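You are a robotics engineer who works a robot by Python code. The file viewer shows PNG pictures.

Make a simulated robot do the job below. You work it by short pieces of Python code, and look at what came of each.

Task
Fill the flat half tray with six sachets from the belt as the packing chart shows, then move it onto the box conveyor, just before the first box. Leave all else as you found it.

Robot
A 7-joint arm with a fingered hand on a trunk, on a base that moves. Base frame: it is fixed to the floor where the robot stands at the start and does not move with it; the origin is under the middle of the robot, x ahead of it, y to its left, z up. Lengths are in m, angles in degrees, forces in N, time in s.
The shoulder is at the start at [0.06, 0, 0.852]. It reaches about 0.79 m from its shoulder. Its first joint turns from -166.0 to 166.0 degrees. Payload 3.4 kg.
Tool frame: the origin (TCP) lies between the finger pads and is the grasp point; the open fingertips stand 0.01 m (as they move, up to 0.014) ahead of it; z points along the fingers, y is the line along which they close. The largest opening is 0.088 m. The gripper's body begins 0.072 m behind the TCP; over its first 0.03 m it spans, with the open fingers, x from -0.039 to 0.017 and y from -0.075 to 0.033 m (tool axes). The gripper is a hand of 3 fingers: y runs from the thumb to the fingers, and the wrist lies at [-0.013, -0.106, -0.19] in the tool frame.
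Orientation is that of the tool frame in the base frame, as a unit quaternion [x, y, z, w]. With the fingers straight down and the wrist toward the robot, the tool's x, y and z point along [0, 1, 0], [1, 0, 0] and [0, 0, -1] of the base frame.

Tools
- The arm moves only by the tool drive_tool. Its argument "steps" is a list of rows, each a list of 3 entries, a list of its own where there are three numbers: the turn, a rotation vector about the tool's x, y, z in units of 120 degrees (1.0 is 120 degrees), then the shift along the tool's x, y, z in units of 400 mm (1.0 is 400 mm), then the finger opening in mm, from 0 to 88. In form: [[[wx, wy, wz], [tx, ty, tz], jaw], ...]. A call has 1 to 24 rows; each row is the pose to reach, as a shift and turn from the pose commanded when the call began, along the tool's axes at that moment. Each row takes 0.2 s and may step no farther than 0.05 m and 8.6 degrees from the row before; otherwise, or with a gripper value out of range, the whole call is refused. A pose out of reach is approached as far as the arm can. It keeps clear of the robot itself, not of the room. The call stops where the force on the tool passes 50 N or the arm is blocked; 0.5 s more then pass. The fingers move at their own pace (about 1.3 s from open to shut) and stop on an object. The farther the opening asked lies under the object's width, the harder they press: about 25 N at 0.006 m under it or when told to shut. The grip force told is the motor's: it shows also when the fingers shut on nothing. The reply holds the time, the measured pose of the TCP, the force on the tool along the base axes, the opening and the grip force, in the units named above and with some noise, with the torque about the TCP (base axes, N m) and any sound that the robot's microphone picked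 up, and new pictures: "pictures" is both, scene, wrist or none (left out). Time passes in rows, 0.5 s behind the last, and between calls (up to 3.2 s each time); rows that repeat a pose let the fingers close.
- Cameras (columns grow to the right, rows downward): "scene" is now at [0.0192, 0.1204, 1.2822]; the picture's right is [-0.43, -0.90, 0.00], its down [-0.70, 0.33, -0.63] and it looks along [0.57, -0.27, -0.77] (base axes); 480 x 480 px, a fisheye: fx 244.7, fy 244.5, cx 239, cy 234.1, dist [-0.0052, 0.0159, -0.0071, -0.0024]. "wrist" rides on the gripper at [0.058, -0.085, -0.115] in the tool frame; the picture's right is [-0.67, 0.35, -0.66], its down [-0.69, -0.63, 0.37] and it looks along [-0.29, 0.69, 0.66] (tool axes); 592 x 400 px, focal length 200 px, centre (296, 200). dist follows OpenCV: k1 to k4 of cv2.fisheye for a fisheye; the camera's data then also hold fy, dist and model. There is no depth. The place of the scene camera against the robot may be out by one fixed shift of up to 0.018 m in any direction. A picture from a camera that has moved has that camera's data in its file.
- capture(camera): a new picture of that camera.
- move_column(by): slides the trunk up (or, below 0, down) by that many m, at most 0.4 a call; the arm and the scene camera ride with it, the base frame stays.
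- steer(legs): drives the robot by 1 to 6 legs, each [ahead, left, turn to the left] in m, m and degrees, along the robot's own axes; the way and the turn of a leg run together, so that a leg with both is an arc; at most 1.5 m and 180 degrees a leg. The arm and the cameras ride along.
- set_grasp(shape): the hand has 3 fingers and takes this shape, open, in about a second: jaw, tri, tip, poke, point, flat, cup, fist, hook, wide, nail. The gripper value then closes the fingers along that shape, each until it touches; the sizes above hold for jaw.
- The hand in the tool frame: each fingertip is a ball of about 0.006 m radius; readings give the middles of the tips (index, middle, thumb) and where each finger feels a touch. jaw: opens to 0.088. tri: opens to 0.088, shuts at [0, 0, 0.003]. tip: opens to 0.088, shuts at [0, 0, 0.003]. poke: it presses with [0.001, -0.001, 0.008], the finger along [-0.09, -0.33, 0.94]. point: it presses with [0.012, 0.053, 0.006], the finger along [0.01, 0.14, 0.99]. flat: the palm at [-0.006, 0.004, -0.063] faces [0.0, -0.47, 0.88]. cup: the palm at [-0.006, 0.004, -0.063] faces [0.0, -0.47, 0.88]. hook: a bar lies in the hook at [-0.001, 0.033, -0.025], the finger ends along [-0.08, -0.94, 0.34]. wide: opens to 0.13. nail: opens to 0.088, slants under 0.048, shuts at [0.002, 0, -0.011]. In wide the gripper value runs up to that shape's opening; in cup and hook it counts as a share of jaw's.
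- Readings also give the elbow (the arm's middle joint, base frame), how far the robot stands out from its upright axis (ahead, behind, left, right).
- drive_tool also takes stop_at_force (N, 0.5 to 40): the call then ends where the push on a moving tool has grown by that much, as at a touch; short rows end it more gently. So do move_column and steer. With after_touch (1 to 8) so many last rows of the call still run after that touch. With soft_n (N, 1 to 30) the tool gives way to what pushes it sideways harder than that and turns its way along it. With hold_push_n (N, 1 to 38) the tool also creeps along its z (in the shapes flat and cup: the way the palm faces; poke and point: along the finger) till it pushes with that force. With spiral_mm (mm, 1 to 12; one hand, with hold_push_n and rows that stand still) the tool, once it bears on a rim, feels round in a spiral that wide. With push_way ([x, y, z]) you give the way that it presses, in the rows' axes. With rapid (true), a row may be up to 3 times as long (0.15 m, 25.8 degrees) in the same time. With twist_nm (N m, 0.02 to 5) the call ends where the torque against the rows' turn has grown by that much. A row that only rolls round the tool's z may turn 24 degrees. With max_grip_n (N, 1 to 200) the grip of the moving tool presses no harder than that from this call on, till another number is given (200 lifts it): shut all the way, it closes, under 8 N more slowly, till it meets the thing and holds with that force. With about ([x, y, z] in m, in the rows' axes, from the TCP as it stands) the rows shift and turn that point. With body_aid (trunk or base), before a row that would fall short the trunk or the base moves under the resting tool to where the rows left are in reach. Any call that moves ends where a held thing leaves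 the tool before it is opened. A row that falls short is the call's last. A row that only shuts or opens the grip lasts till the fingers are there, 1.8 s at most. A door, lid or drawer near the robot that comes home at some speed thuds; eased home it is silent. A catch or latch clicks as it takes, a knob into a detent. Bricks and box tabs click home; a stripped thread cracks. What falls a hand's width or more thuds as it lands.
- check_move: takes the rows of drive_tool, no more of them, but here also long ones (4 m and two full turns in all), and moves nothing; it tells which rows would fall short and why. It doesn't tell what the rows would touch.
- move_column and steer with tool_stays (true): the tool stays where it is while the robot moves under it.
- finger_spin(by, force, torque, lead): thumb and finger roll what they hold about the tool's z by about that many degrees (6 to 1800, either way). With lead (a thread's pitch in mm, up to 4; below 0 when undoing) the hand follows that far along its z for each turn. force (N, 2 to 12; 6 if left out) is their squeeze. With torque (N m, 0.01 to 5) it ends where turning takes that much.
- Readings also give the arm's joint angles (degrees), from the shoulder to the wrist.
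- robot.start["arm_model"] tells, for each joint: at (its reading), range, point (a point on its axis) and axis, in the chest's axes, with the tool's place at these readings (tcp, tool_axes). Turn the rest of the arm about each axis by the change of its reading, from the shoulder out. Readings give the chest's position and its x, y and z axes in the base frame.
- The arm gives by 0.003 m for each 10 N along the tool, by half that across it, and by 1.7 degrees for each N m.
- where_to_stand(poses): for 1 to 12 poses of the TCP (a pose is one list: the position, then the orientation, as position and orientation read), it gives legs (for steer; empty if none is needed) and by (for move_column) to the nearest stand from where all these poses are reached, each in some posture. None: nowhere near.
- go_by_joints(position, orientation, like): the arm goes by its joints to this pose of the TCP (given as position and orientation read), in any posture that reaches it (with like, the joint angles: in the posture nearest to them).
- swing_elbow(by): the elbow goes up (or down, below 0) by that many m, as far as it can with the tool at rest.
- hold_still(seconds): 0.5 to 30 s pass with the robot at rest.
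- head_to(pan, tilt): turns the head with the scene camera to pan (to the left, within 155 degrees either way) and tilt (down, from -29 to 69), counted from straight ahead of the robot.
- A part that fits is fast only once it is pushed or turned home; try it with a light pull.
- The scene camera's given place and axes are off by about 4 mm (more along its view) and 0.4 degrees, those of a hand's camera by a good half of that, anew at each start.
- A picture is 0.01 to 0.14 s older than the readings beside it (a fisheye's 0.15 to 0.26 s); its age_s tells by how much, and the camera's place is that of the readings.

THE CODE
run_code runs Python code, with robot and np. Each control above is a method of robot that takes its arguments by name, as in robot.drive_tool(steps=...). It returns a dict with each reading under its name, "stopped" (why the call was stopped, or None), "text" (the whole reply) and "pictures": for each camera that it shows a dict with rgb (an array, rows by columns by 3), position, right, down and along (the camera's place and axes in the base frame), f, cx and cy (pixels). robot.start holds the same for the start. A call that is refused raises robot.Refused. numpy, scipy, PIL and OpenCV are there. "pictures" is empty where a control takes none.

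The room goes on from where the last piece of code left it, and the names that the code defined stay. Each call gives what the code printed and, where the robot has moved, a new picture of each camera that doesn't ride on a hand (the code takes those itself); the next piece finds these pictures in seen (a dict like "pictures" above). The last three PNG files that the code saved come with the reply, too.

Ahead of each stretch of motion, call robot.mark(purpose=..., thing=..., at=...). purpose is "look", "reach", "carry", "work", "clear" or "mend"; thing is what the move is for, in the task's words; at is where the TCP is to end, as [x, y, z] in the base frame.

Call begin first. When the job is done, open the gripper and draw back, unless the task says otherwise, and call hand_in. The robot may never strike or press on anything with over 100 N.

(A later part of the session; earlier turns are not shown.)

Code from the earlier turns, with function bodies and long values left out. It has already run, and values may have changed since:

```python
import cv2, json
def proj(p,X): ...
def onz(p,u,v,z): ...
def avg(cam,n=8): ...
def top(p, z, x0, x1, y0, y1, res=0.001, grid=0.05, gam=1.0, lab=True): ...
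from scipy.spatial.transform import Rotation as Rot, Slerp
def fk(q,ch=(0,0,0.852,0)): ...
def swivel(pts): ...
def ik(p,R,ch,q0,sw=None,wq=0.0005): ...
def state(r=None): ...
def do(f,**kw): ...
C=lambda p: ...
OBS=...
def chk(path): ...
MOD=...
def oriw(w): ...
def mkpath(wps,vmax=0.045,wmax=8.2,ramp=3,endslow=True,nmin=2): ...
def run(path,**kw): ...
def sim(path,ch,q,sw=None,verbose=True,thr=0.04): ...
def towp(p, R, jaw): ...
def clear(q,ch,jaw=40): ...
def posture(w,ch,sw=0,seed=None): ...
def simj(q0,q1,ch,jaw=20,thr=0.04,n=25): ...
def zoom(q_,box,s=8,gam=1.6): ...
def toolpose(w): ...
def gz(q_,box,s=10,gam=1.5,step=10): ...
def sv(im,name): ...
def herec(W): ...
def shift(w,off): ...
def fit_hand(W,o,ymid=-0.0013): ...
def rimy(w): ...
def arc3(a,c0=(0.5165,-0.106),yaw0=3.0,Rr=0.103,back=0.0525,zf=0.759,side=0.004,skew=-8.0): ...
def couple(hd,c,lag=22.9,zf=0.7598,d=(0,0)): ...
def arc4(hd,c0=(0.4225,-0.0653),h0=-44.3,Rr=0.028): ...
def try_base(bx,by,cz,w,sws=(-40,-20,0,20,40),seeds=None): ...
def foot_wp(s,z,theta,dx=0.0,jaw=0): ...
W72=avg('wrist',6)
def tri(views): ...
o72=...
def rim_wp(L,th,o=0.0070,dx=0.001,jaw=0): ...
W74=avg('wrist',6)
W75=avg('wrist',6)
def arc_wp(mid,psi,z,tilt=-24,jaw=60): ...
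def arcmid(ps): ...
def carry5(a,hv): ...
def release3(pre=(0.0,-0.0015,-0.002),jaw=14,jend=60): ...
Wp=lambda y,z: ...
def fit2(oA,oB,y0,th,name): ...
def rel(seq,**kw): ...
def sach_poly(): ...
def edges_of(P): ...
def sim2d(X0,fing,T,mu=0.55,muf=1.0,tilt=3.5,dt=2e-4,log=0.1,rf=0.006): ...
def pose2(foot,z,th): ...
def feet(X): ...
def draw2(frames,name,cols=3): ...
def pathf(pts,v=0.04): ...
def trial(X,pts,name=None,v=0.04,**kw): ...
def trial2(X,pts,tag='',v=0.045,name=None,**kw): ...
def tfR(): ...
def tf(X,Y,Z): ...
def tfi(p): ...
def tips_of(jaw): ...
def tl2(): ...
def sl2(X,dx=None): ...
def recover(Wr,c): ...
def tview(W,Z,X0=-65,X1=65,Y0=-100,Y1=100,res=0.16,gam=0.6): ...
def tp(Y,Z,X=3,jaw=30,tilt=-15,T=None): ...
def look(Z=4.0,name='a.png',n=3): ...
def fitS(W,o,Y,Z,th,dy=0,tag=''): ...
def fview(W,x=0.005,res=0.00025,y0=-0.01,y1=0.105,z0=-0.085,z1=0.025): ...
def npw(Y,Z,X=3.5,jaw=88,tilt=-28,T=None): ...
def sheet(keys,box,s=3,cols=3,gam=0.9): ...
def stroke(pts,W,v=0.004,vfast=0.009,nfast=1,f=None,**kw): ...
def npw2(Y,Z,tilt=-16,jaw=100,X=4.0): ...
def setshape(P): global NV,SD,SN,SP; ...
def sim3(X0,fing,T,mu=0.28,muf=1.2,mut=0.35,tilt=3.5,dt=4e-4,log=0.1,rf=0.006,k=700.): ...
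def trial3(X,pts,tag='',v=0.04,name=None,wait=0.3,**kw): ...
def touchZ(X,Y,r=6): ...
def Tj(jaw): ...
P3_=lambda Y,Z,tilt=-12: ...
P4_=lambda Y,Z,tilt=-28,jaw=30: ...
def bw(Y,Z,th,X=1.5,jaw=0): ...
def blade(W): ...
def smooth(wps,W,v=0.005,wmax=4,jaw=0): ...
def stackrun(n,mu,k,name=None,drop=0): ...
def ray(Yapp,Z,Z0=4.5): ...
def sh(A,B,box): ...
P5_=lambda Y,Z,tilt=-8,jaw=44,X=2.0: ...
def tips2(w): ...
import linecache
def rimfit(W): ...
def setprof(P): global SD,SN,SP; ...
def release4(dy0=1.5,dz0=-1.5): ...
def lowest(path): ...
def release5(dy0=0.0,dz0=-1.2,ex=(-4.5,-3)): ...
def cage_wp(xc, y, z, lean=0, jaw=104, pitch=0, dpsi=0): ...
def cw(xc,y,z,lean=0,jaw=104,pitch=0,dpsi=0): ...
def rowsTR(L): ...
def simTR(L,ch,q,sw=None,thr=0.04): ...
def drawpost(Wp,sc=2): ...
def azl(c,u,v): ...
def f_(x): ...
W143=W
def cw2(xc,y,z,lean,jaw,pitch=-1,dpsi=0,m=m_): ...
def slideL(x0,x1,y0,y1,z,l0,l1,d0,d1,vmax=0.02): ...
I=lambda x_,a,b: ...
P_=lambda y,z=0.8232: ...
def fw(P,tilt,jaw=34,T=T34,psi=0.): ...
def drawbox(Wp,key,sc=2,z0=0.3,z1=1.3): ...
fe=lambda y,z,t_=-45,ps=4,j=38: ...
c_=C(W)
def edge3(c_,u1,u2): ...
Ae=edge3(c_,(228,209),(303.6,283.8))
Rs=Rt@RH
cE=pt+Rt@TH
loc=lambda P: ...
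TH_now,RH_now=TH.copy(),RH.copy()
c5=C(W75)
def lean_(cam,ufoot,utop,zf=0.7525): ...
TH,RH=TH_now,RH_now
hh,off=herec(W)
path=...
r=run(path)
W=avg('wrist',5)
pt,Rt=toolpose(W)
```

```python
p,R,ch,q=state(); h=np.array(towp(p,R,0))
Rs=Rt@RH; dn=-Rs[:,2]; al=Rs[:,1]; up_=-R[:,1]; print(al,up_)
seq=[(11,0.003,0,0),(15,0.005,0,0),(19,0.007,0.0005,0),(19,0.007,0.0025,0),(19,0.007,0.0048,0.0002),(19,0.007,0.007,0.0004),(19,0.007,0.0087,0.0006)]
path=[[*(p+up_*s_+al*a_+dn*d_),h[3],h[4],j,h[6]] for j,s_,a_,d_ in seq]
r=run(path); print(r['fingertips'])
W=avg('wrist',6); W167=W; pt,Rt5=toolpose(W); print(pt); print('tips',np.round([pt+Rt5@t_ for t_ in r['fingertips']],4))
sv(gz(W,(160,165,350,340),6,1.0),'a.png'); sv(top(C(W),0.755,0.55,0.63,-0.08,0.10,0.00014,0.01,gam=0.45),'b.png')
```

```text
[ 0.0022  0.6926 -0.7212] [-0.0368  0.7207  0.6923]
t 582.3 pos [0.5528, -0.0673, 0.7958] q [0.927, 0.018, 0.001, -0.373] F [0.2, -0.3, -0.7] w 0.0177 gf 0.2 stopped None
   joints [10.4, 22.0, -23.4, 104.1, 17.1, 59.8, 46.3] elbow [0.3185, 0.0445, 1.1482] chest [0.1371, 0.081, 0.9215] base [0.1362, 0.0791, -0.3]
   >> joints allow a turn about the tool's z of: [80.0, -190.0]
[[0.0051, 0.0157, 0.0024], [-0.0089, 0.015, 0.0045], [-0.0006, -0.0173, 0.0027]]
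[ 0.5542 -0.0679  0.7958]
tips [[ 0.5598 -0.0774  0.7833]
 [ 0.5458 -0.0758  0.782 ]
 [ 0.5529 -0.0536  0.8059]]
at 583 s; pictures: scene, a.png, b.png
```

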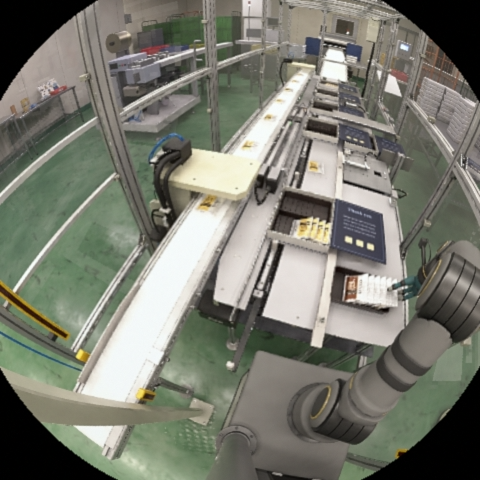

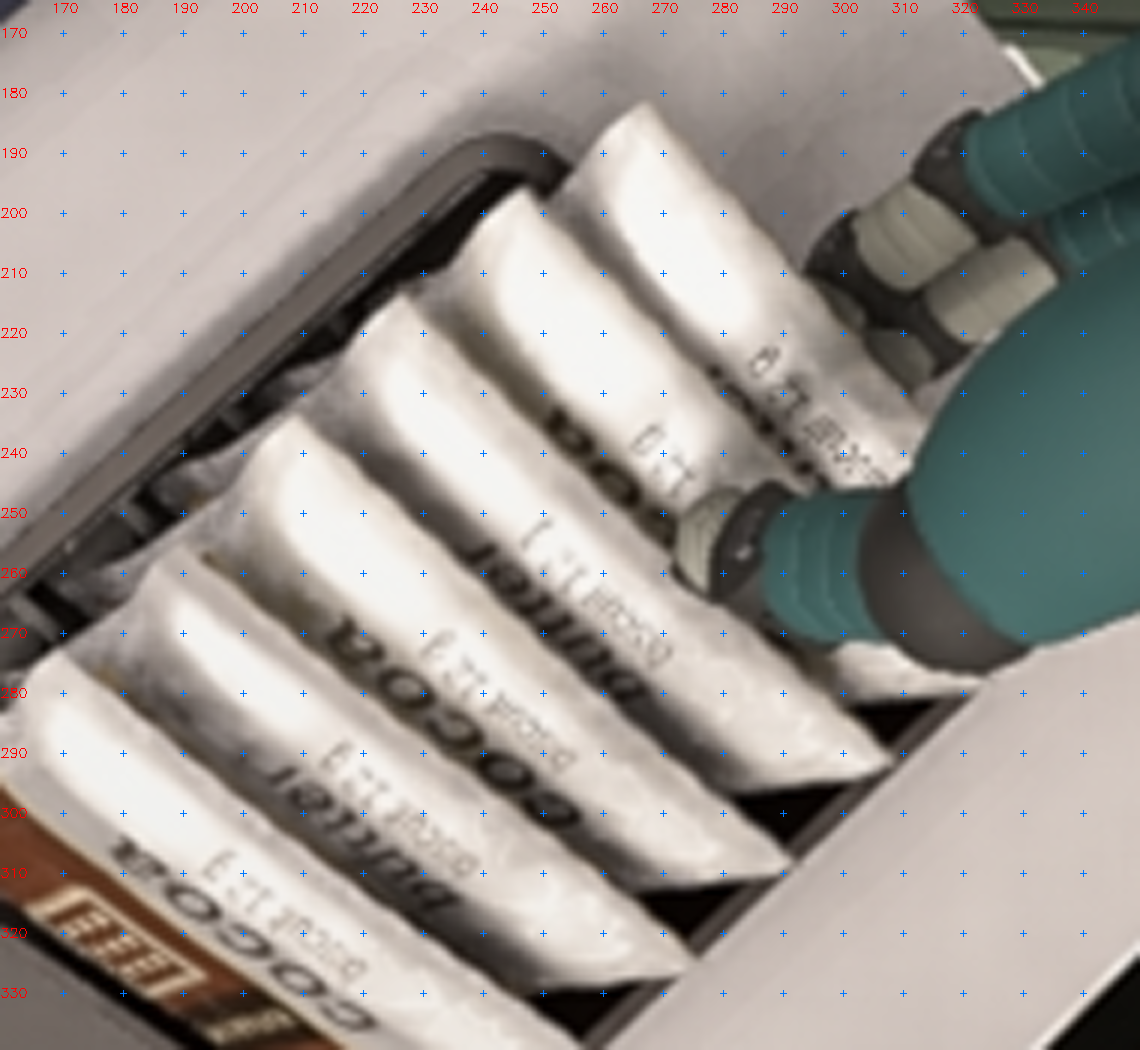

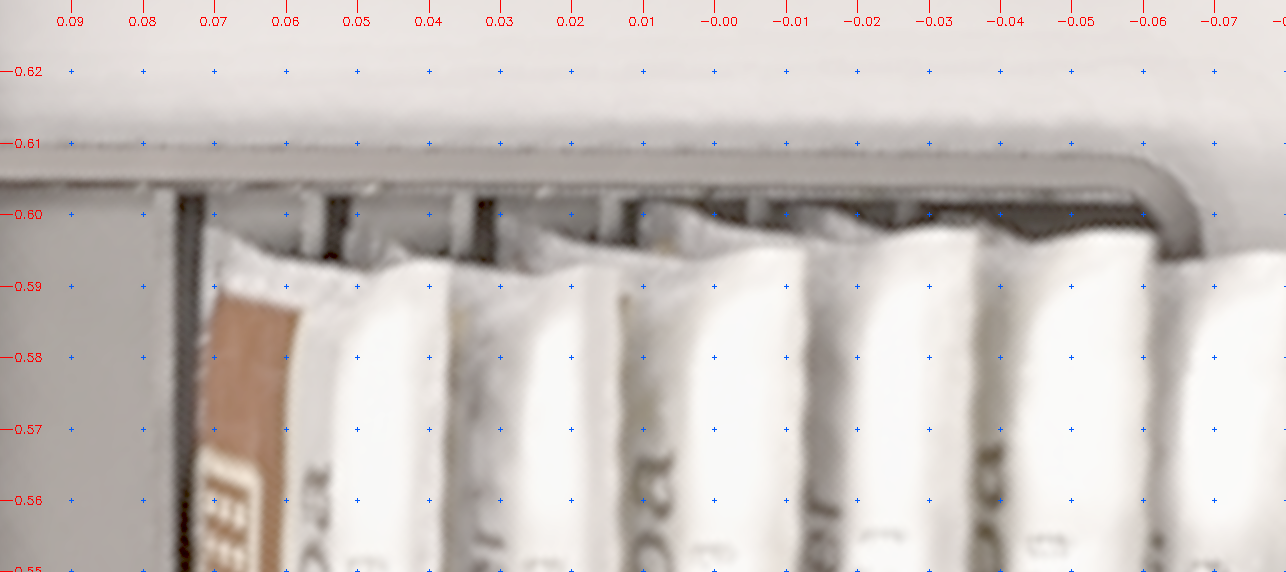

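```python
p,R,ch,q=state(); h=np.array(towp(p,R,0))
seq=[(27,0.0008,0),(27,0.003,0),(27,0.009,0),(27,0.018,0),(28,0.030,0.001),(34,0.042,0.008),(44,0.048,0.025),(56,0.040,0.048)]
path=[[*(p-al*a_+np.array([0,0,u_])),h[3],h[4],j,h[6]] for j,a_,u_ in seq]
path[-1][4]+=5; path[-2][4]+=1
sim(path,ch,q,thr=0.04)
robot.mark(purpose='clear',thing='butter sachet (#1) in slot 1',at=[float(v_) for v_ in path[-1][:3]])
r=run(path); W=avg('wrist',6); W168=W
sv(gz(W,(110,170,330,400),5,1.0),'a.png'); sv(top(C(W),0.755,0.48,0.63,-0.10,0.12,0.0002,0.01,gam=0.5),'b.png')
```

```text
rows 8 bad 0 qend [ 10.  16. -26.  96.   9.  70.  50.] qmin [ 10.  16. -26.  95.   9.  60.  44.] qmax [ 13.  22. -23. 104.  17.  71.  50.] maxstep [3. 4. 1. 3. 5. 3. 5.] elbow [0.3  0.05 1.16]
  near: {'table': (0.024, 'tip'), 'tray': (0.005, 'tip'), 'stack': (0.0, 'tip')}
t 585.5 pos [0.5534, -0.097, 0.8719] q [0.942, 0.019, 0.004, -0.334] F [0.2, -0.2, -0.6] w 0.0568 gf 0.0 stopped None
   joints [9.7, 16.3, -26.0, 95.9, 10.0, 70.1, 49.6] elbow [0.2948, 0.0472, 1.1642] chest [0.1371, 0.081, 0.9215] base [0.1362, 0.0791, -0.3]
   >> joints allow a turn about the tool's z of: [60.0, -180.0]
at 585 s; pictures: scene, a.png, b.png
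```

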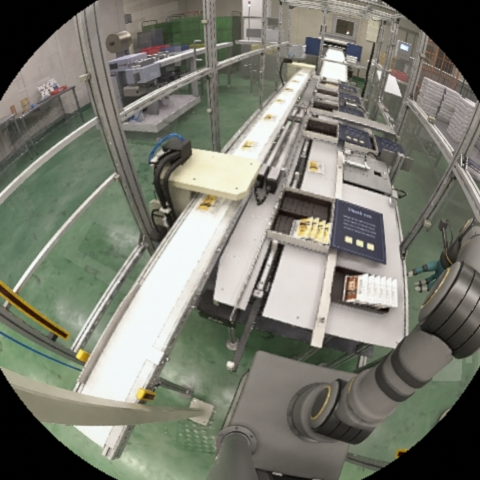

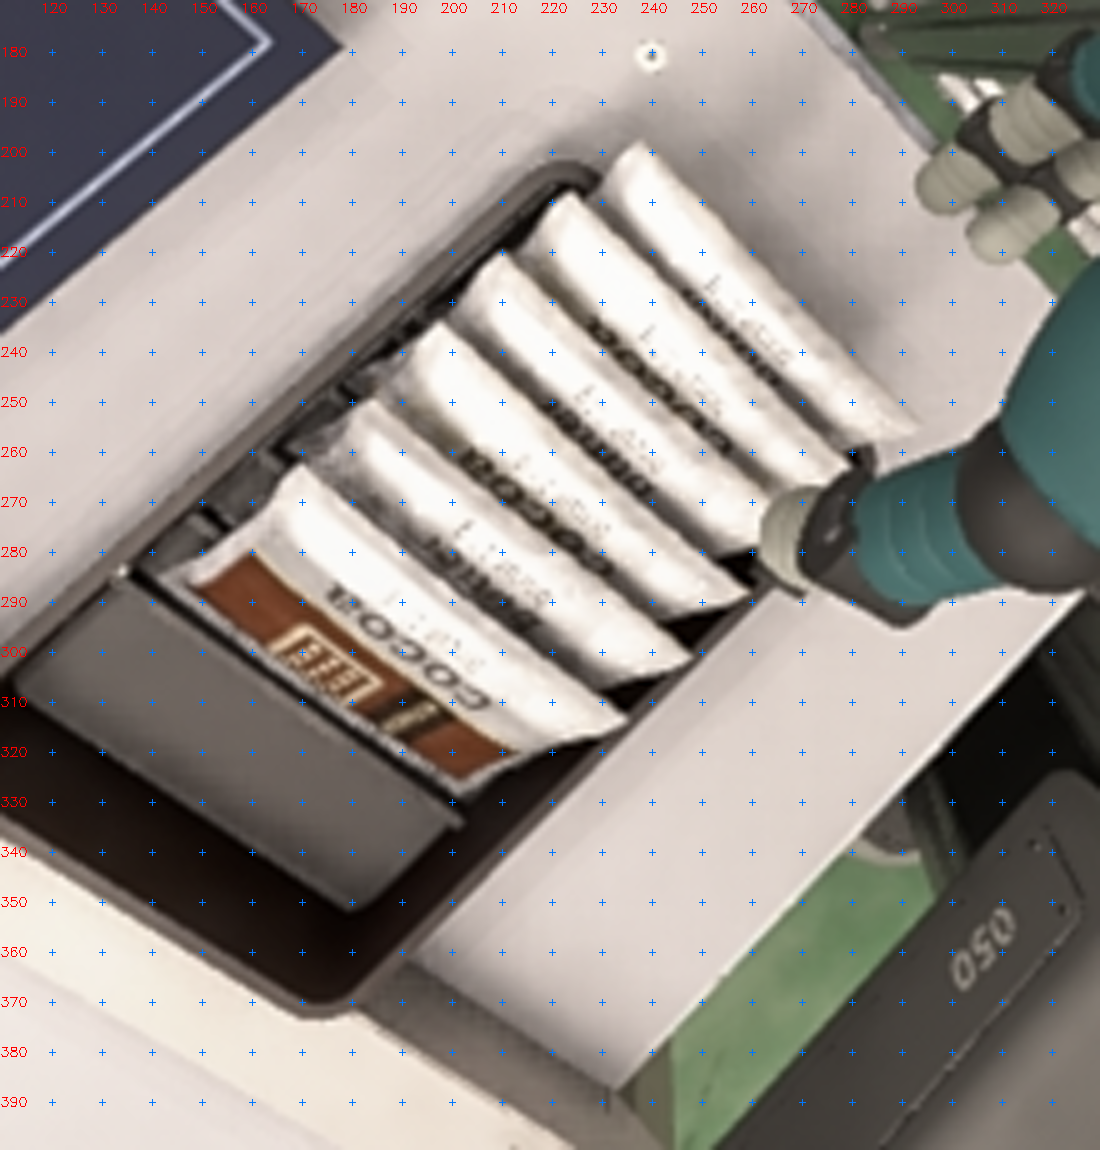

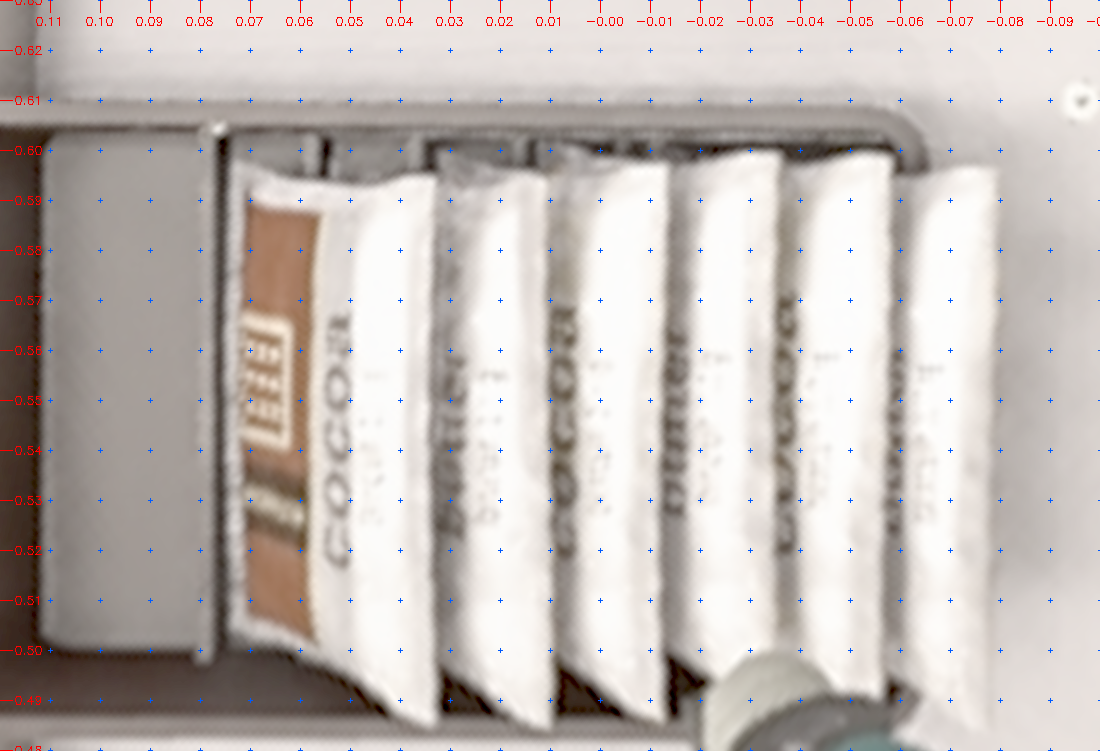

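```python
c_=C(W)
for nm,u1,u2 in (('E',(237.6,197.4),(293.4,255.6)),('A',(223.8,207.2),(279.8,263.4)),('C',(197.8,233.2),(260.6,288.6)),('D',(184.0,248.8),(248.2,301.4)),('F',(169.2,262.0),(235.4,313.6))):
    e=edge3(c_,u1,u2); th=np.arcsin((e[2]-0.7525)/0.072); print(nm,e.round(4),'lean',round(np.degrees(th),1),'foot y',round(e[1]+0.072*np.cos(th),4))
print('screw',onz(c_,239.8,180.6,0.75).round(4))
p,R,ch,q=state()
for ang in (0,180):
  for sw in (-10,0,15):
    try:
        w=[0.5515,0.001,0.772,ang,0,118,0]; q1=posture(w,ch,sw,seed=[10,10,0,110,0,50,0. if ang==0 else 170.]); w2=[0.555,0.22,0.772,ang,0,118,0]; q2,e,ea,pts=ik(np.array(w2[:3]),oriw(w2),ch,q1,None,0.002)
        print(ang,sw,np.round(q1),np.round(q2),{k:(round(float(v_[0]),3),v_[1]) for k,v_ in clear(q2,ch,118).items() if v_[0]<0.04})
    except AssertionError as e: print(ang,sw,'no',e)
S=avg('scene',6); S1=S; sv(top(S,0.75,0.36,0.80,-0.16,0.46,0.0005,0.02,gam=0.8),'a.png')
```

```text
E [ 0.5519 -0.0814  0.8   ] lean 41.3 foot y -0.0273
A [ 0.5538 -0.0629  0.7924] lean 33.7 foot y -0.0029
C [ 0.5526 -0.028   0.8008] lean 42.1 foot y 0.0254
D [ 0.5503 -0.0063  0.7962] lean 37.4 foot y 0.0509
F [0.5506 0.0134 0.7952] lean 36.4 foot y 0.0714
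screw [ 0.6099 -0.0963  0.75  ]
0 -10 [-59.  10. -81. 139.  83.  21. -95.] [-76.   7. -50. 135. 121. -12. -97.] {'table': (0.012, 'thumb'), 'box': (0.025, 'tip')}
0 0 [ 19.   2.  -1. 139.  72.  13. -88.] [ -4.   5.  24. 135. 107. -19. -87.] {'table': (0.012, 'thumb'), 'box': (0.024, 'tip')}
0 15 [103.  15.  85. 139. -16.   5.  -7.] [ 80. -19. 103. 135.   7.   7.  23.] {'table': (0.012, 'tip'), 'box': (0.024, 'tip'), 'mast': (0.036, 'elbow')}
180 -10 [ -4.  39. -16.  86.   3.  93. 167.] [-53.  59. -58.  77.  45. 108. 172.] {'table': (0.012, 'tip'), 'box': (0.025, 'thumb')}
180 0 [  6.  38.  -3.  86.  -4.  93. 172.] [-53.  59. -58.  77.  45. 108. 172.] {'table': (0.012, 'tip'), 'box': (0.025, 'thumb')}
180 15 [  6.  38.  -3.  86.  -4.  93. 172.] [-53.  59. -58.  77.  45. 108. 172.] {'table': (0.012, 'tip'), 'box': (0.025, 'thumb')}
at 585 s; pictures: a.png
```

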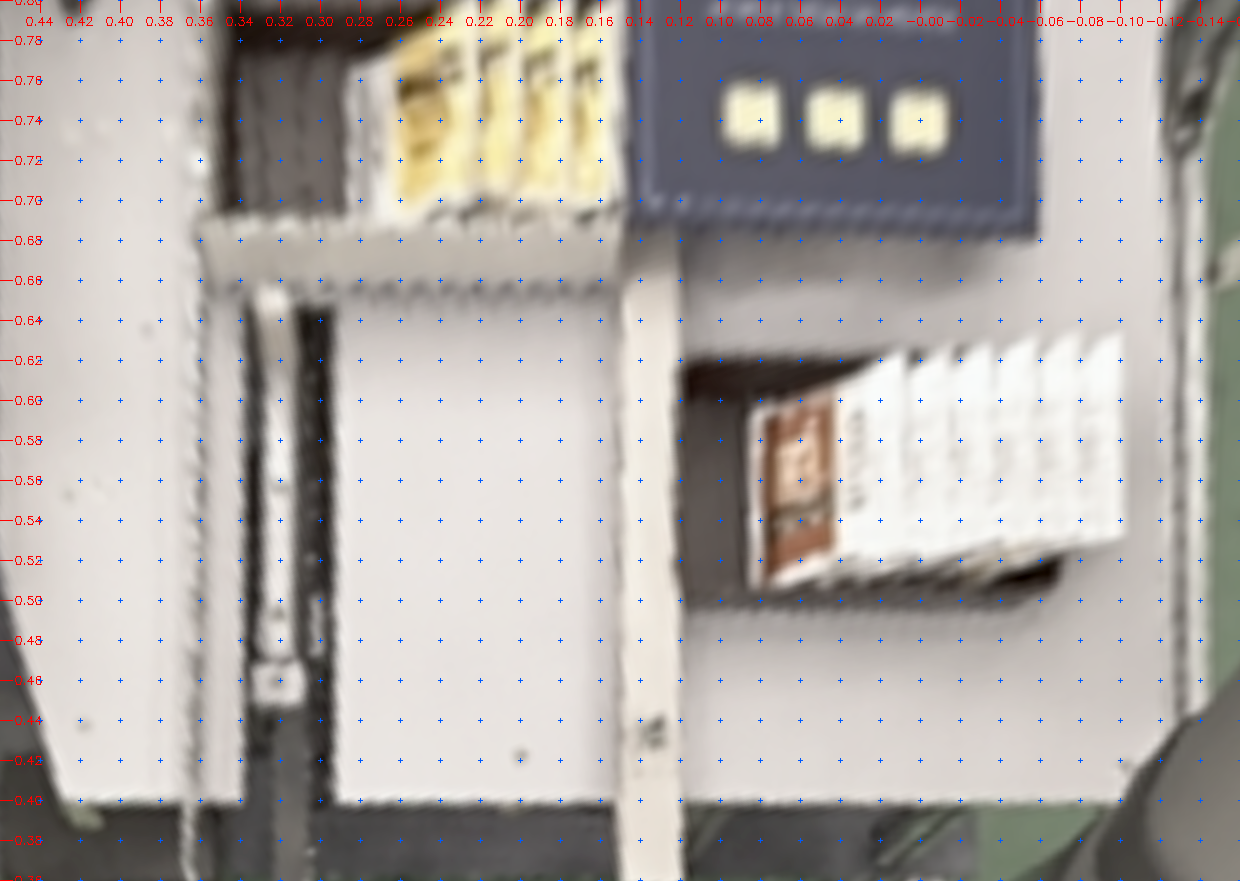

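```python
def smin(q,ch):
    p0,R0,_=fk(q,ch); J=[]
    for i in range(7):
        d=np.zeros(7); d[i]=0.1; p1,R1,_=fk(q+d,ch); J.append(np.r_[(p1-p0)/0.3,Rot.from_matrix(R1@R0.T).as_rotvec()]/np.radians(0.1))
    return np.linalg.svd(np.array(J).T,compute_uv=False)[-1]
print(ch, type(ch))
for dx in (0,-0.07,-0.13):
  for sw in (-35,-15,0,15,35):
    ch2=np.array(ch,float).copy(); ch2[0]+=dx
    try:
        w=[0.5515,0.001,0.772,0,0,118,0]; q1=posture(w,ch2,sw,seed=[20+sw,20,sw,120,30,30,-50.])
    except AssertionError as e: print(dx,sw,'no'); continue
    P=mkpath([w,[0.5515,0.001,0.805,0,0,118,0],[0.555,0.22,0.805,0,0,118,0],[0.555,0.22,0.772,0,0,118,0]],vmax=0.02); qq=q1; Q=[q1]; sm=[]; worst={}
    for w_ in P:
        qq=ik(w_[:3],oriw(w_),ch2,qq,None,0.002)[0]; Q.append(qq); sm.append(smin(qq,ch2))
        for k,v_ in clear(qq,ch2,118).items():
            if k in('mast','head','trunk','fence','fpost','post','curtain'): worst[k]=min(worst.get(k,9),v_[0])
    print(dx,sw,np.round(q1),np.round(qq),'smin %.3f'%min(sm),'step',np.round(np.abs(np.diff(Q,axis=0)).max(),1),{k:round(float(v_),2) for k,v_ in worst.items() if v_<0.06})
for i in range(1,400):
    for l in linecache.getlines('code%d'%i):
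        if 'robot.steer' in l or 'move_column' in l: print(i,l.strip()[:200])
```

```text
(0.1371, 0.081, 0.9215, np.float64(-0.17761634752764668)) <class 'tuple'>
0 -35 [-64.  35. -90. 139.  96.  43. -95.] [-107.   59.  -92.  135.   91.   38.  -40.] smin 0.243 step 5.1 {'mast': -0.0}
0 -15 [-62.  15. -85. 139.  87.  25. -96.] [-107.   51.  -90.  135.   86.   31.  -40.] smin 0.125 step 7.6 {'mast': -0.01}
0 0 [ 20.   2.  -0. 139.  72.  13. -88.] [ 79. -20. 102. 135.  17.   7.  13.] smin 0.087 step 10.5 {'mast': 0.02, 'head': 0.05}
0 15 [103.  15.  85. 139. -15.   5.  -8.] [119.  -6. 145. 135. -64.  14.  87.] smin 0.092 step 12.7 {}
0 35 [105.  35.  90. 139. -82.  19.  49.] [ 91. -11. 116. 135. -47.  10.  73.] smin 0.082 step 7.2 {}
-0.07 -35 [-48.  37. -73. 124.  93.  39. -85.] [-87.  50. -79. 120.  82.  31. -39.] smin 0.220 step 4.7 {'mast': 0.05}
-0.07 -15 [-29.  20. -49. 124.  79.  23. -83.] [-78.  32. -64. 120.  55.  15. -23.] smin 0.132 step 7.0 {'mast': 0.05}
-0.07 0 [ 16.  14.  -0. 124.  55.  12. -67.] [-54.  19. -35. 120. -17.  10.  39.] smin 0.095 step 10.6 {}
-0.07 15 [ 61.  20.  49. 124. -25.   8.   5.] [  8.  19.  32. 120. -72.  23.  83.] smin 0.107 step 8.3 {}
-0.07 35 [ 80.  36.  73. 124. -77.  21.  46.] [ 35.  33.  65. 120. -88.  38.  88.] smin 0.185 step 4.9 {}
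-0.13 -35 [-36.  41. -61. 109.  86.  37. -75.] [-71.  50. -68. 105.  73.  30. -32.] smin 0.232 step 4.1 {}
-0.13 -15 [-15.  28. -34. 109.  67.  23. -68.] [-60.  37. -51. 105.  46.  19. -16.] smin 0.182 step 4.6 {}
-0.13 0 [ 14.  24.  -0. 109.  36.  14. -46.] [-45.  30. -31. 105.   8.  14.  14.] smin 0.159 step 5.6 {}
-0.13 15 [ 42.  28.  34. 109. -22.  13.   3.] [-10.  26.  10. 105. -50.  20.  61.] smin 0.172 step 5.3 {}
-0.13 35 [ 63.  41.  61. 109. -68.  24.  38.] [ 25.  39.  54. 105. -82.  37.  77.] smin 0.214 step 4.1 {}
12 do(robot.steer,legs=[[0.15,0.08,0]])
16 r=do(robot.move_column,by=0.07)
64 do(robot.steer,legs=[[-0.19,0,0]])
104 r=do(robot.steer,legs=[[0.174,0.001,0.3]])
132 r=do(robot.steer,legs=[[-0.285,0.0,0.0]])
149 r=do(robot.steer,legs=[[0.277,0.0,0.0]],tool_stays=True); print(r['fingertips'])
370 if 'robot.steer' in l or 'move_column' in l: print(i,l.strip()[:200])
at 585 s; pictures: none, as the robot has not moved
```

```python
ch2=np.array(ch,float).copy(); ch2[0]-=0.13
OBS['stack']=(np.array([0.503,-0.083,0.7]),np.array([0.60,0.075,0.802]))
print({k:(round(float(v_[0]),3),v_[1]) for dx in np.linspace(0,-0.13,14) for k,v_ in clear(q,np.array(ch)+[dx,0,0,0],56).items() if v_[0]<0.06})
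for sw,seed in ((30,[60,38,55,109,-60,22,30.]),(-30,[-33,38,-55,109,80,33,-75.])):
    w=[0.5515,0.001,0.862,0,0,56,0]; q1=posture(w,ch2,sw,seed=seed); simj(q,q1,ch2,56,thr=0.07,n=41)
    P=mkpath([w,[0.5515,0.001,0.772,0,0,130,0]],vmax=0.02); qq=sim(P,ch2,q1,thr=0.07); print('smin',smin(qq,ch2))
    P=mkpath([[0.5515,0.001,0.772,0,0,118,0],[0.5515,0.001,0.805,0,0,118,0],[0.555,0.22,0.805,0,0,118,0],[0.555,0.22,0.772,0,0,118,0]],vmax=0.02); qq=sim(P,ch2,qq,thr=0.07); print('smin',smin(qq,ch2))
```

```text
{'stack': (0.057, 'tip')}
 joints [ 10.  16. -26.  96.  10.  70.  50.] -> [ 69.  30.  69. 103. -41.  32.  16.] near {'table': (0.023, 'tip'), 'fpost': (0.069, 'wrist'), 'tray': (-0.003, 'tip'), 'stack': (-0.006, 'tip')}
  tcp [[0.42, -0.09, 0.87], [0.43, -0.09, 0.85], [0.43, -0.09, 0.83], [0.44, -0.08, 0.82], [0.45, -0.08, 0.81], [0.46, -0.07, 0.8], [0.48, -0.05, 0.8], [0.5, -0.04, 0.8], [0.51, -0.03, 0.81], [0.53, -0.01, 0.83], [0.55, 0.0, 0.86]]
 rows 7 bad 0 qend [ 56.  34.  51. 109. -54.  18.  28.] qmin [ 56.  30.  51. 103. -54.  18.  16.] qmax [ 69.  34.  69. 109. -41.  32.  28.] maxstep [3. 1. 4. 1. 3. 3. 3.] elbow [ 0.18 -0.04  1.13]
  near: {'table': (0.012, 'tip'), 'box': (0.022, 'tip'), 'tray': (0.004, 'tip'), 'stack': (0.002, 'tip')}
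smin 0.19680902423483757
 rows 17 bad 0 qend [ 15.  32.  40. 105. -73.  30.  74.] qmin [ 15.  26.  40. 104. -73.  18.  24.] qmax [ 61.  34.  58. 110. -49.  32.  74.] maxstep [4. 2. 3. 2. 3. 2. 4.] elbow [0.23 0.06 1.13]
  near: {'table': (0.012, 'tip'), 'rail': (0.021, 'tip'), 'bolt': (0.043, 'thumb'), 'box': (0.024, 'tip'), 'lug2': (0.069, 'tip'), 'tray': (0.001, 'thumb'), 'stack': (0.006, 'pip')}
smin 0.2135636124664526
 joints [ 10.  16. -26.  96.  10.  70.  50.] -> [-42.  30. -69. 103.  63.  42. -56.] near {'table': (0.069, 'tip'), 'fpost': (0.069, 'wrist'), 'tray': (0.041, 'tip'), 'stack': (0.017, 'tip')}
  tcp [[0.42, -0.09, 0.87], [0.44, -0.08, 0.86], [0.45, -0.06, 0.86], [0.46, -0.05, 0.85], [0.48, -0.04, 0.85], [0.49, -0.03, 0.85], [0.5, -0.02, 0.84], [0.51, -0.01, 0.84], [0.53, -0.01, 0.85], [0.54, -0.0, 0.85], [0.55, 0.0, 0.86]]
 rows 7 bad 0 qend [-32.  37. -56. 109.  82.  34. -74.] qmin [-42.  30. -69. 103.  63.  34. -74.] qmax [-32.  37. -56. 109.  82.  42. -56.] maxstep [2. 1. 3. 1. 4. 2. 4.] elbow [0.23 0.15 1.12]
  near: {'table': (0.012, 'tip'), 'box': (0.022, 'tip'), 'tray': (0.004, 'tip'), 'stack': (0.002, 'tip')}
smin 0.23048880087274146
 rows 17 bad 0 qend [-69.  46. -64. 105.  68.  27. -30.] qmin [-72.  33. -70. 104.  63.  27. -74.] qmax [-32.  46. -56. 110.  82.  36. -26.] maxstep [4. 2. 3. 2. 3. 2. 4.] elbow [0.17 0.25 1.09]
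  near: {'postbox': (0.066, 'elbow'), 'table': (0.012, 'tip'), 'rail': (0.02, 'thumb'), 'bolt': (0.043, 'thumb'), 'box': (0.025, 'tip'), 'lug2': (0.069, 'tip'), 'tray': (0.001, 'tip'), 'stack': (0.006, 'pip')}
smin 0.22539538895152095
at 585 s; pictures: none, as the robot has not moved
```

```python
h=np.array(towp(p,R,56),float); h[0]-=0.13
wps=[h,[0.48,-0.055,0.872,-52,-20,85,0],[0.535,-0.01,0.858,-12,-4,120,0],[0.5515,0.001,0.828,0,0,130,0]]
P=mkpath(wps,vmax=0.03,wmax=7.5); qq=sim(P,ch2,q,thr=0.07); print(smin(qq,ch2),swivel(fk(qq,ch2)[2]))
P2=mkpath([P[-1],[0.5515,0.001,0.772,0,0,130,0]],vmax=0.02); qq=sim(P2,ch2,qq,thr=0.07); print('smin',smin(qq,ch2),swivel(fk(qq,ch2)[2]))
P3=mkpath([[0.5515,0.001,0.772,0,0,118,0],[0.5515,0.001,0.805,0,0,118,0],[0.555,0.22,0.805,0,0,118,0],[0.555,0.22,0.772,0,0,118,0]],vmax=0.02); qq=sim(P3,ch2,qq,thr=0.07); print('smin',smin(qq,ch2))
```

```text
rows 15 bad 0 qend [ 14.  17.   1. 106.  22.  22. -32.] qmin [  2.   7. -26.  96.   2.  22. -32.] qmax [ 14.  17.   1. 110.  22.  70.  50.] maxstep [ 3.  3.  4.  3.  4.  6. 11.] elbow [0.17 0.05 1.16]
  near: {'table': (0.068, 'tip'), 'box': (0.031, 'tip'), 'tray': (0.042, 'tip'), 'stack': (0.026, 'tip')}
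0.19553224849245476 0.19254228111382185
 rows 5 bad 0 qend [ 19.  24.   7. 109.  27.  13. -39.] qmin [ 14.  17.   1. 106.  22.  13. -39.] qmax [ 19.  24.   7. 109.  27.  22. -32.] maxstep [2. 2. 2. 1. 2. 3. 2.] elbow [0.2  0.04 1.15]
  near: {'table': (0.012, 'tip'), 'box': (0.022, 'tip'), 'tray': (0.007, 'thumb'), 'stack': (0.005, 'pip')}
smin 0.16289880738673368 2.7618823841971696
 rows 17 bad 0 qend [-41.  29. -26. 105.  -1.  14.  22.] qmin [-41.  18. -27. 104.  -2.  13. -39.] qmax [ 19.  29.   7. 110.  27.  19.  22.] maxstep [6. 2. 3. 2. 3. 2. 6.] elbow [0.19 0.17 1.14]
  near: {'table': (0.012, 'tip'), 'rail': (0.02, 'tip'), 'bolt': (0.043, 'thumb'), 'box': (0.024, 'tip'), 'lug2': (0.069, 'tip'), 'tray': (0.001, 'tip'), 'stack': (0.006, 'pip')}
smin 0.21368193001747074
at 585 s; pictures: none, as the robot has not moved
```

```python
robot.mark(purpose='reach',thing='filled half tray',at=[0.5515,0.001,0.768])
r=do(robot.steer,legs=[[-0.13,0,0]])
p,R,ch,q=state(); h=np.array(towp(p,R,56),float); print(h.round(3))
wps=[h,[0.48,-0.055,0.872,-52,-20,85,0],[0.535,-0.01,0.858,-12,-4,120,0],[0.5515,0.001,0.828,0,0,130,0]]
P=mkpath(wps,vmax=0.03,wmax=7.5); qq=sim(P,ch,q,thr=0.05); t_=chk(P)['text']; assert 'every row' in t_
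r=run(P); print(r['fingertips']); W=avg('wrist',6); W169=W; pt,Rt=toolpose(W); print('tips',np.round([pt+Rt@t_ for t_ in r['fingertips']],4),C(W)['position'])
sv(cv2.resize(W['rgb'],None,fx=2,fy=2,interpolation=cv2.INTER_CUBIC),'a.png'); sv(top(C(W),0.778,0.47,0.68,-0.10,0.16,0.00022,0.01,gam=0.7),'b.png')
```

```text
t 587.0 pos [0.4249, -0.0941, 0.8723] q [0.942, 0.019, 0.004, -0.334] F [-0.6, 0.8, 0.3] w 0.0574 gf 0.1 stopped None
   joints [9.7, 16.3, -26.0, 95.9, 10.0, 70.0, 49.6] elbow [0.1672, 0.0483, 1.1646] chest [0.0085, 0.0811, 0.9211] base [0.0086, 0.0799, 0.1]
[  0.425  -0.094   0.872 -88.158 -39.041  56.      0.469]
 rows 15 bad 0 qend [ 14.  17.   0. 106.  22.  22. -32.] qmin [  2.   7. -26.  96.   1.  22. -32.] qmax [ 14.  17.   0. 110.  22.  70.  50.] maxstep [ 3.  3.  4.  3.  4.  6. 11.] elbow [0.18 0.05 1.16]
  near: {'box': (0.031, 'tip'), 'tray': (0.042, 'tip'), 'stack': (0.026, 'tip')}
check: every row is in reach
fingertips at the last pose, as now bent (base frame): [[0.586, 0.005, 0.824], [0.586, -0.009, 0.825], [0.517, -0.001, 0.825]]
t 590.6 pos [0.5526, -0.0001, 0.829] q [0.707, 0.708, 0.0, 0.001] F [-0.3, -0.8, 0.0] w 0.1291 gf 0.1 stopped None
   joints [12.9, 17.3, -0.9, 105.9, 23.3, 22.3, -32.9] elbow [0.1772, 0.0564, 1.1592] chest [0.0088, 0.0812, 0.9211] base [0.0087, 0.0798, 0.1]
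   >> joints allow a turn about the tool's z of: [140.0, -110.0]
[[0.0056, 0.0705, -0.0117], [-0.0109, 0.0714, -0.0103], [-0.0001, -0.0713, -0.0128]]
tips [[ 0.6226  0.0045  0.8402]
 [ 0.6235 -0.012   0.8388]
 [ 0.4808 -0.0013  0.8414]] [0.4635 0.0596 0.946 ]
at 591 s; pictures: scene, a.png, b.png
```

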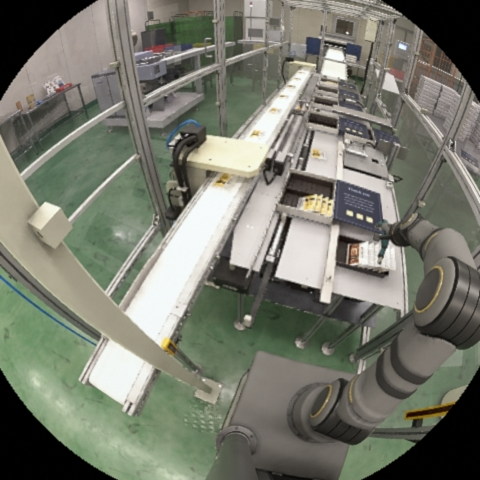

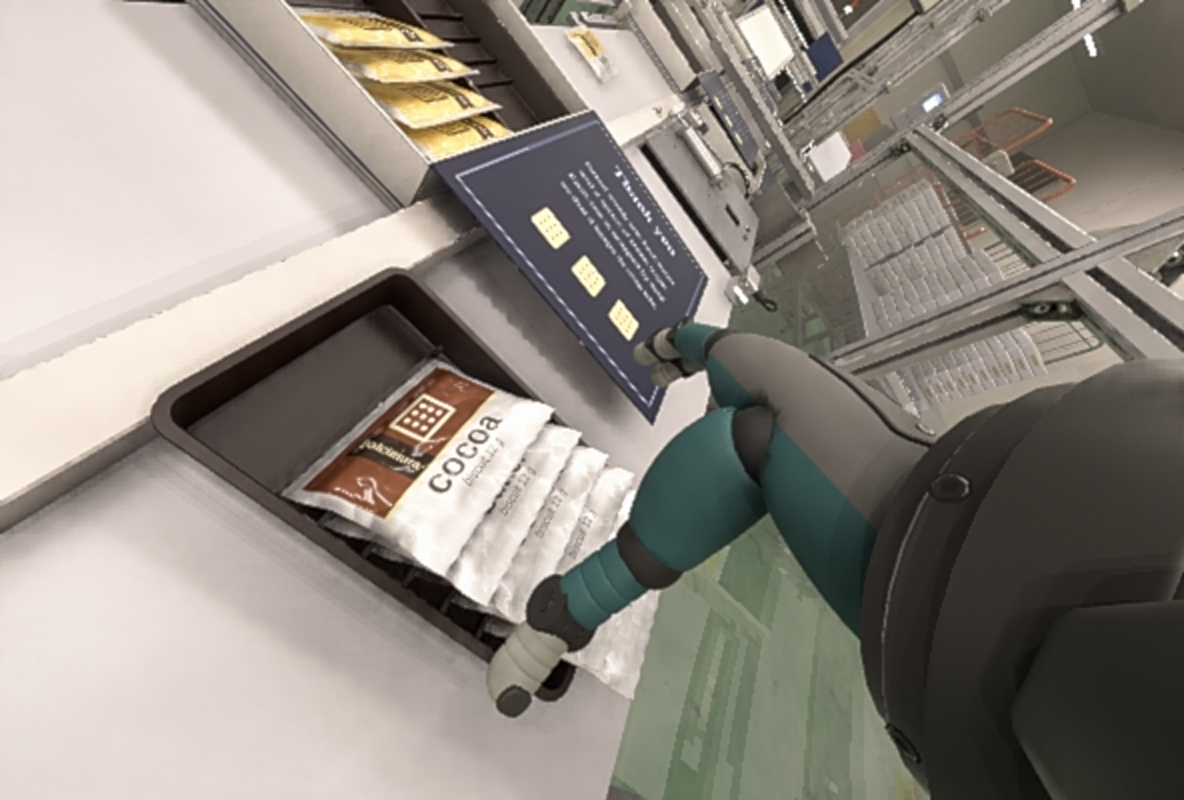

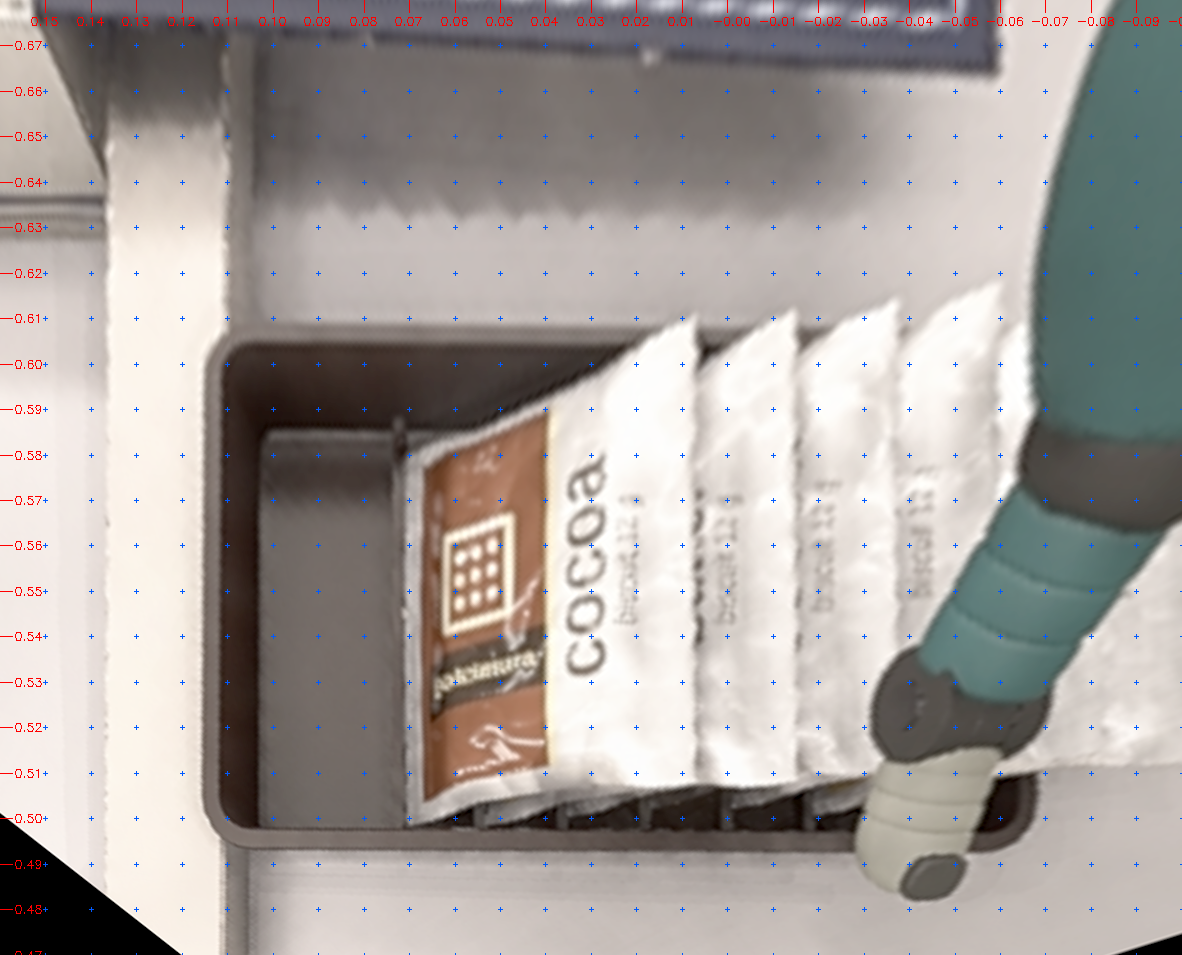

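```python
def toolplane(W,x,y0,y1,z0,z1,res=0.0002):
    return fview(W,x,res,y0,y1,z0,z1)
sv(toolplane(W169,0.0,-0.09,0.0,-0.09,0.01),'a.png')
sv(np.hstack([toolplane(W169,0.0056,0.02,0.10,-0.09,0.01),toolplane(W143,0.0051,0.02,0.10,-0.09,0.01),toolplane(W143,0.0,-0.09,-0.01,-0.09,0.01)]),'b.png')
print(robot.start.get('text','')[:300])
```

```text
time_s: 0.0
position: [0.3777, -0.2138, 0.9747]
orientation: [0.707, 0.708, 0.0, 0.0]
ft_force: [0.7, 0.7, 0.2]
ft_torque: [0.02, 0.02, 0.02]
gripper_width: 0.0875
grasp_force: 0.0
shape: jaw
fingertips: [[0.0053, 0.0486, 0.0016], [-0.0096, 0.0497, 0.0034], [-0.0003, -0.0506, 0.0006]]
joint angles:
at 591 s; pictures: a.png, b.png
```

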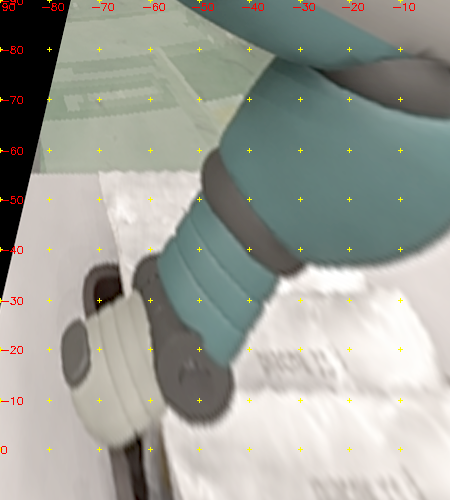

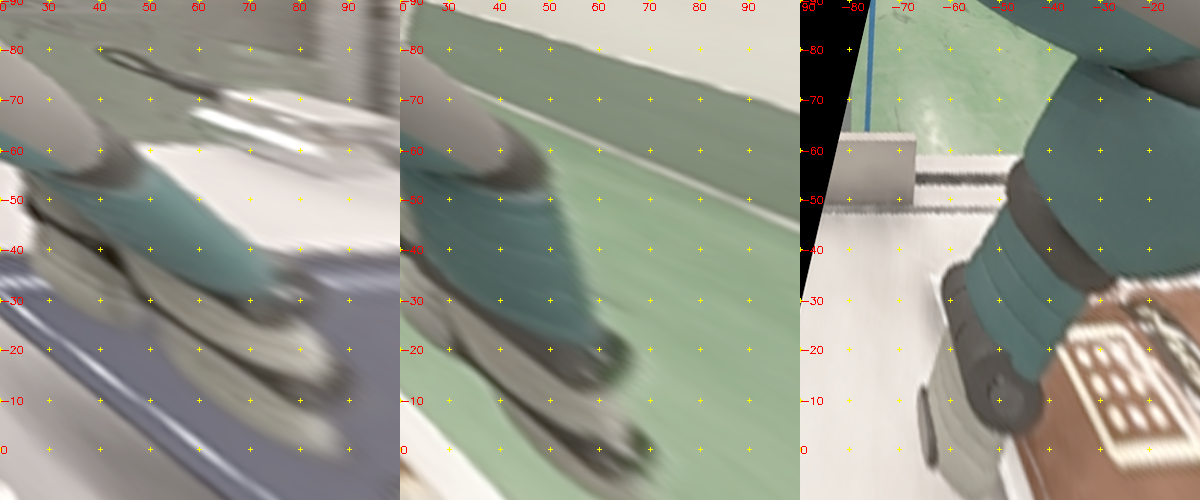

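```python
a_=gz(W143,(295,160,365,210),12,0.5,5); b_=gz(W169,(305,150,375,200),12,0.5,5)
def mark(im,Wp,box,T):
    pt,Rt=toolpose(Wp); c_=C(Wp)
    for t_ in T:
        u=(proj(c_,pt+Rt@np.array(t_))-box[:2]+0.5)*12; cv2.circle(im,(int(u[0]),int(u[1])),4,(255,0,0),-1)
    return im
sv(np.vstack([mark(a_,W143,np.array((295,160)),[[0.0051,0.0548,0.0003],[-0.0099,0.0589,-0.0015]]),mark(b_,W169,np.array((305,150)),[[0.0056,0.0705,-0.0117],[-0.0109,0.0714,-0.0103]])]),'a.png')
S=avg('scene',8); sv(zoom(S,(360,215,420,285),14,1.0),'b.png')
```

```text
at 591 s; pictures: a.png, b.png
```

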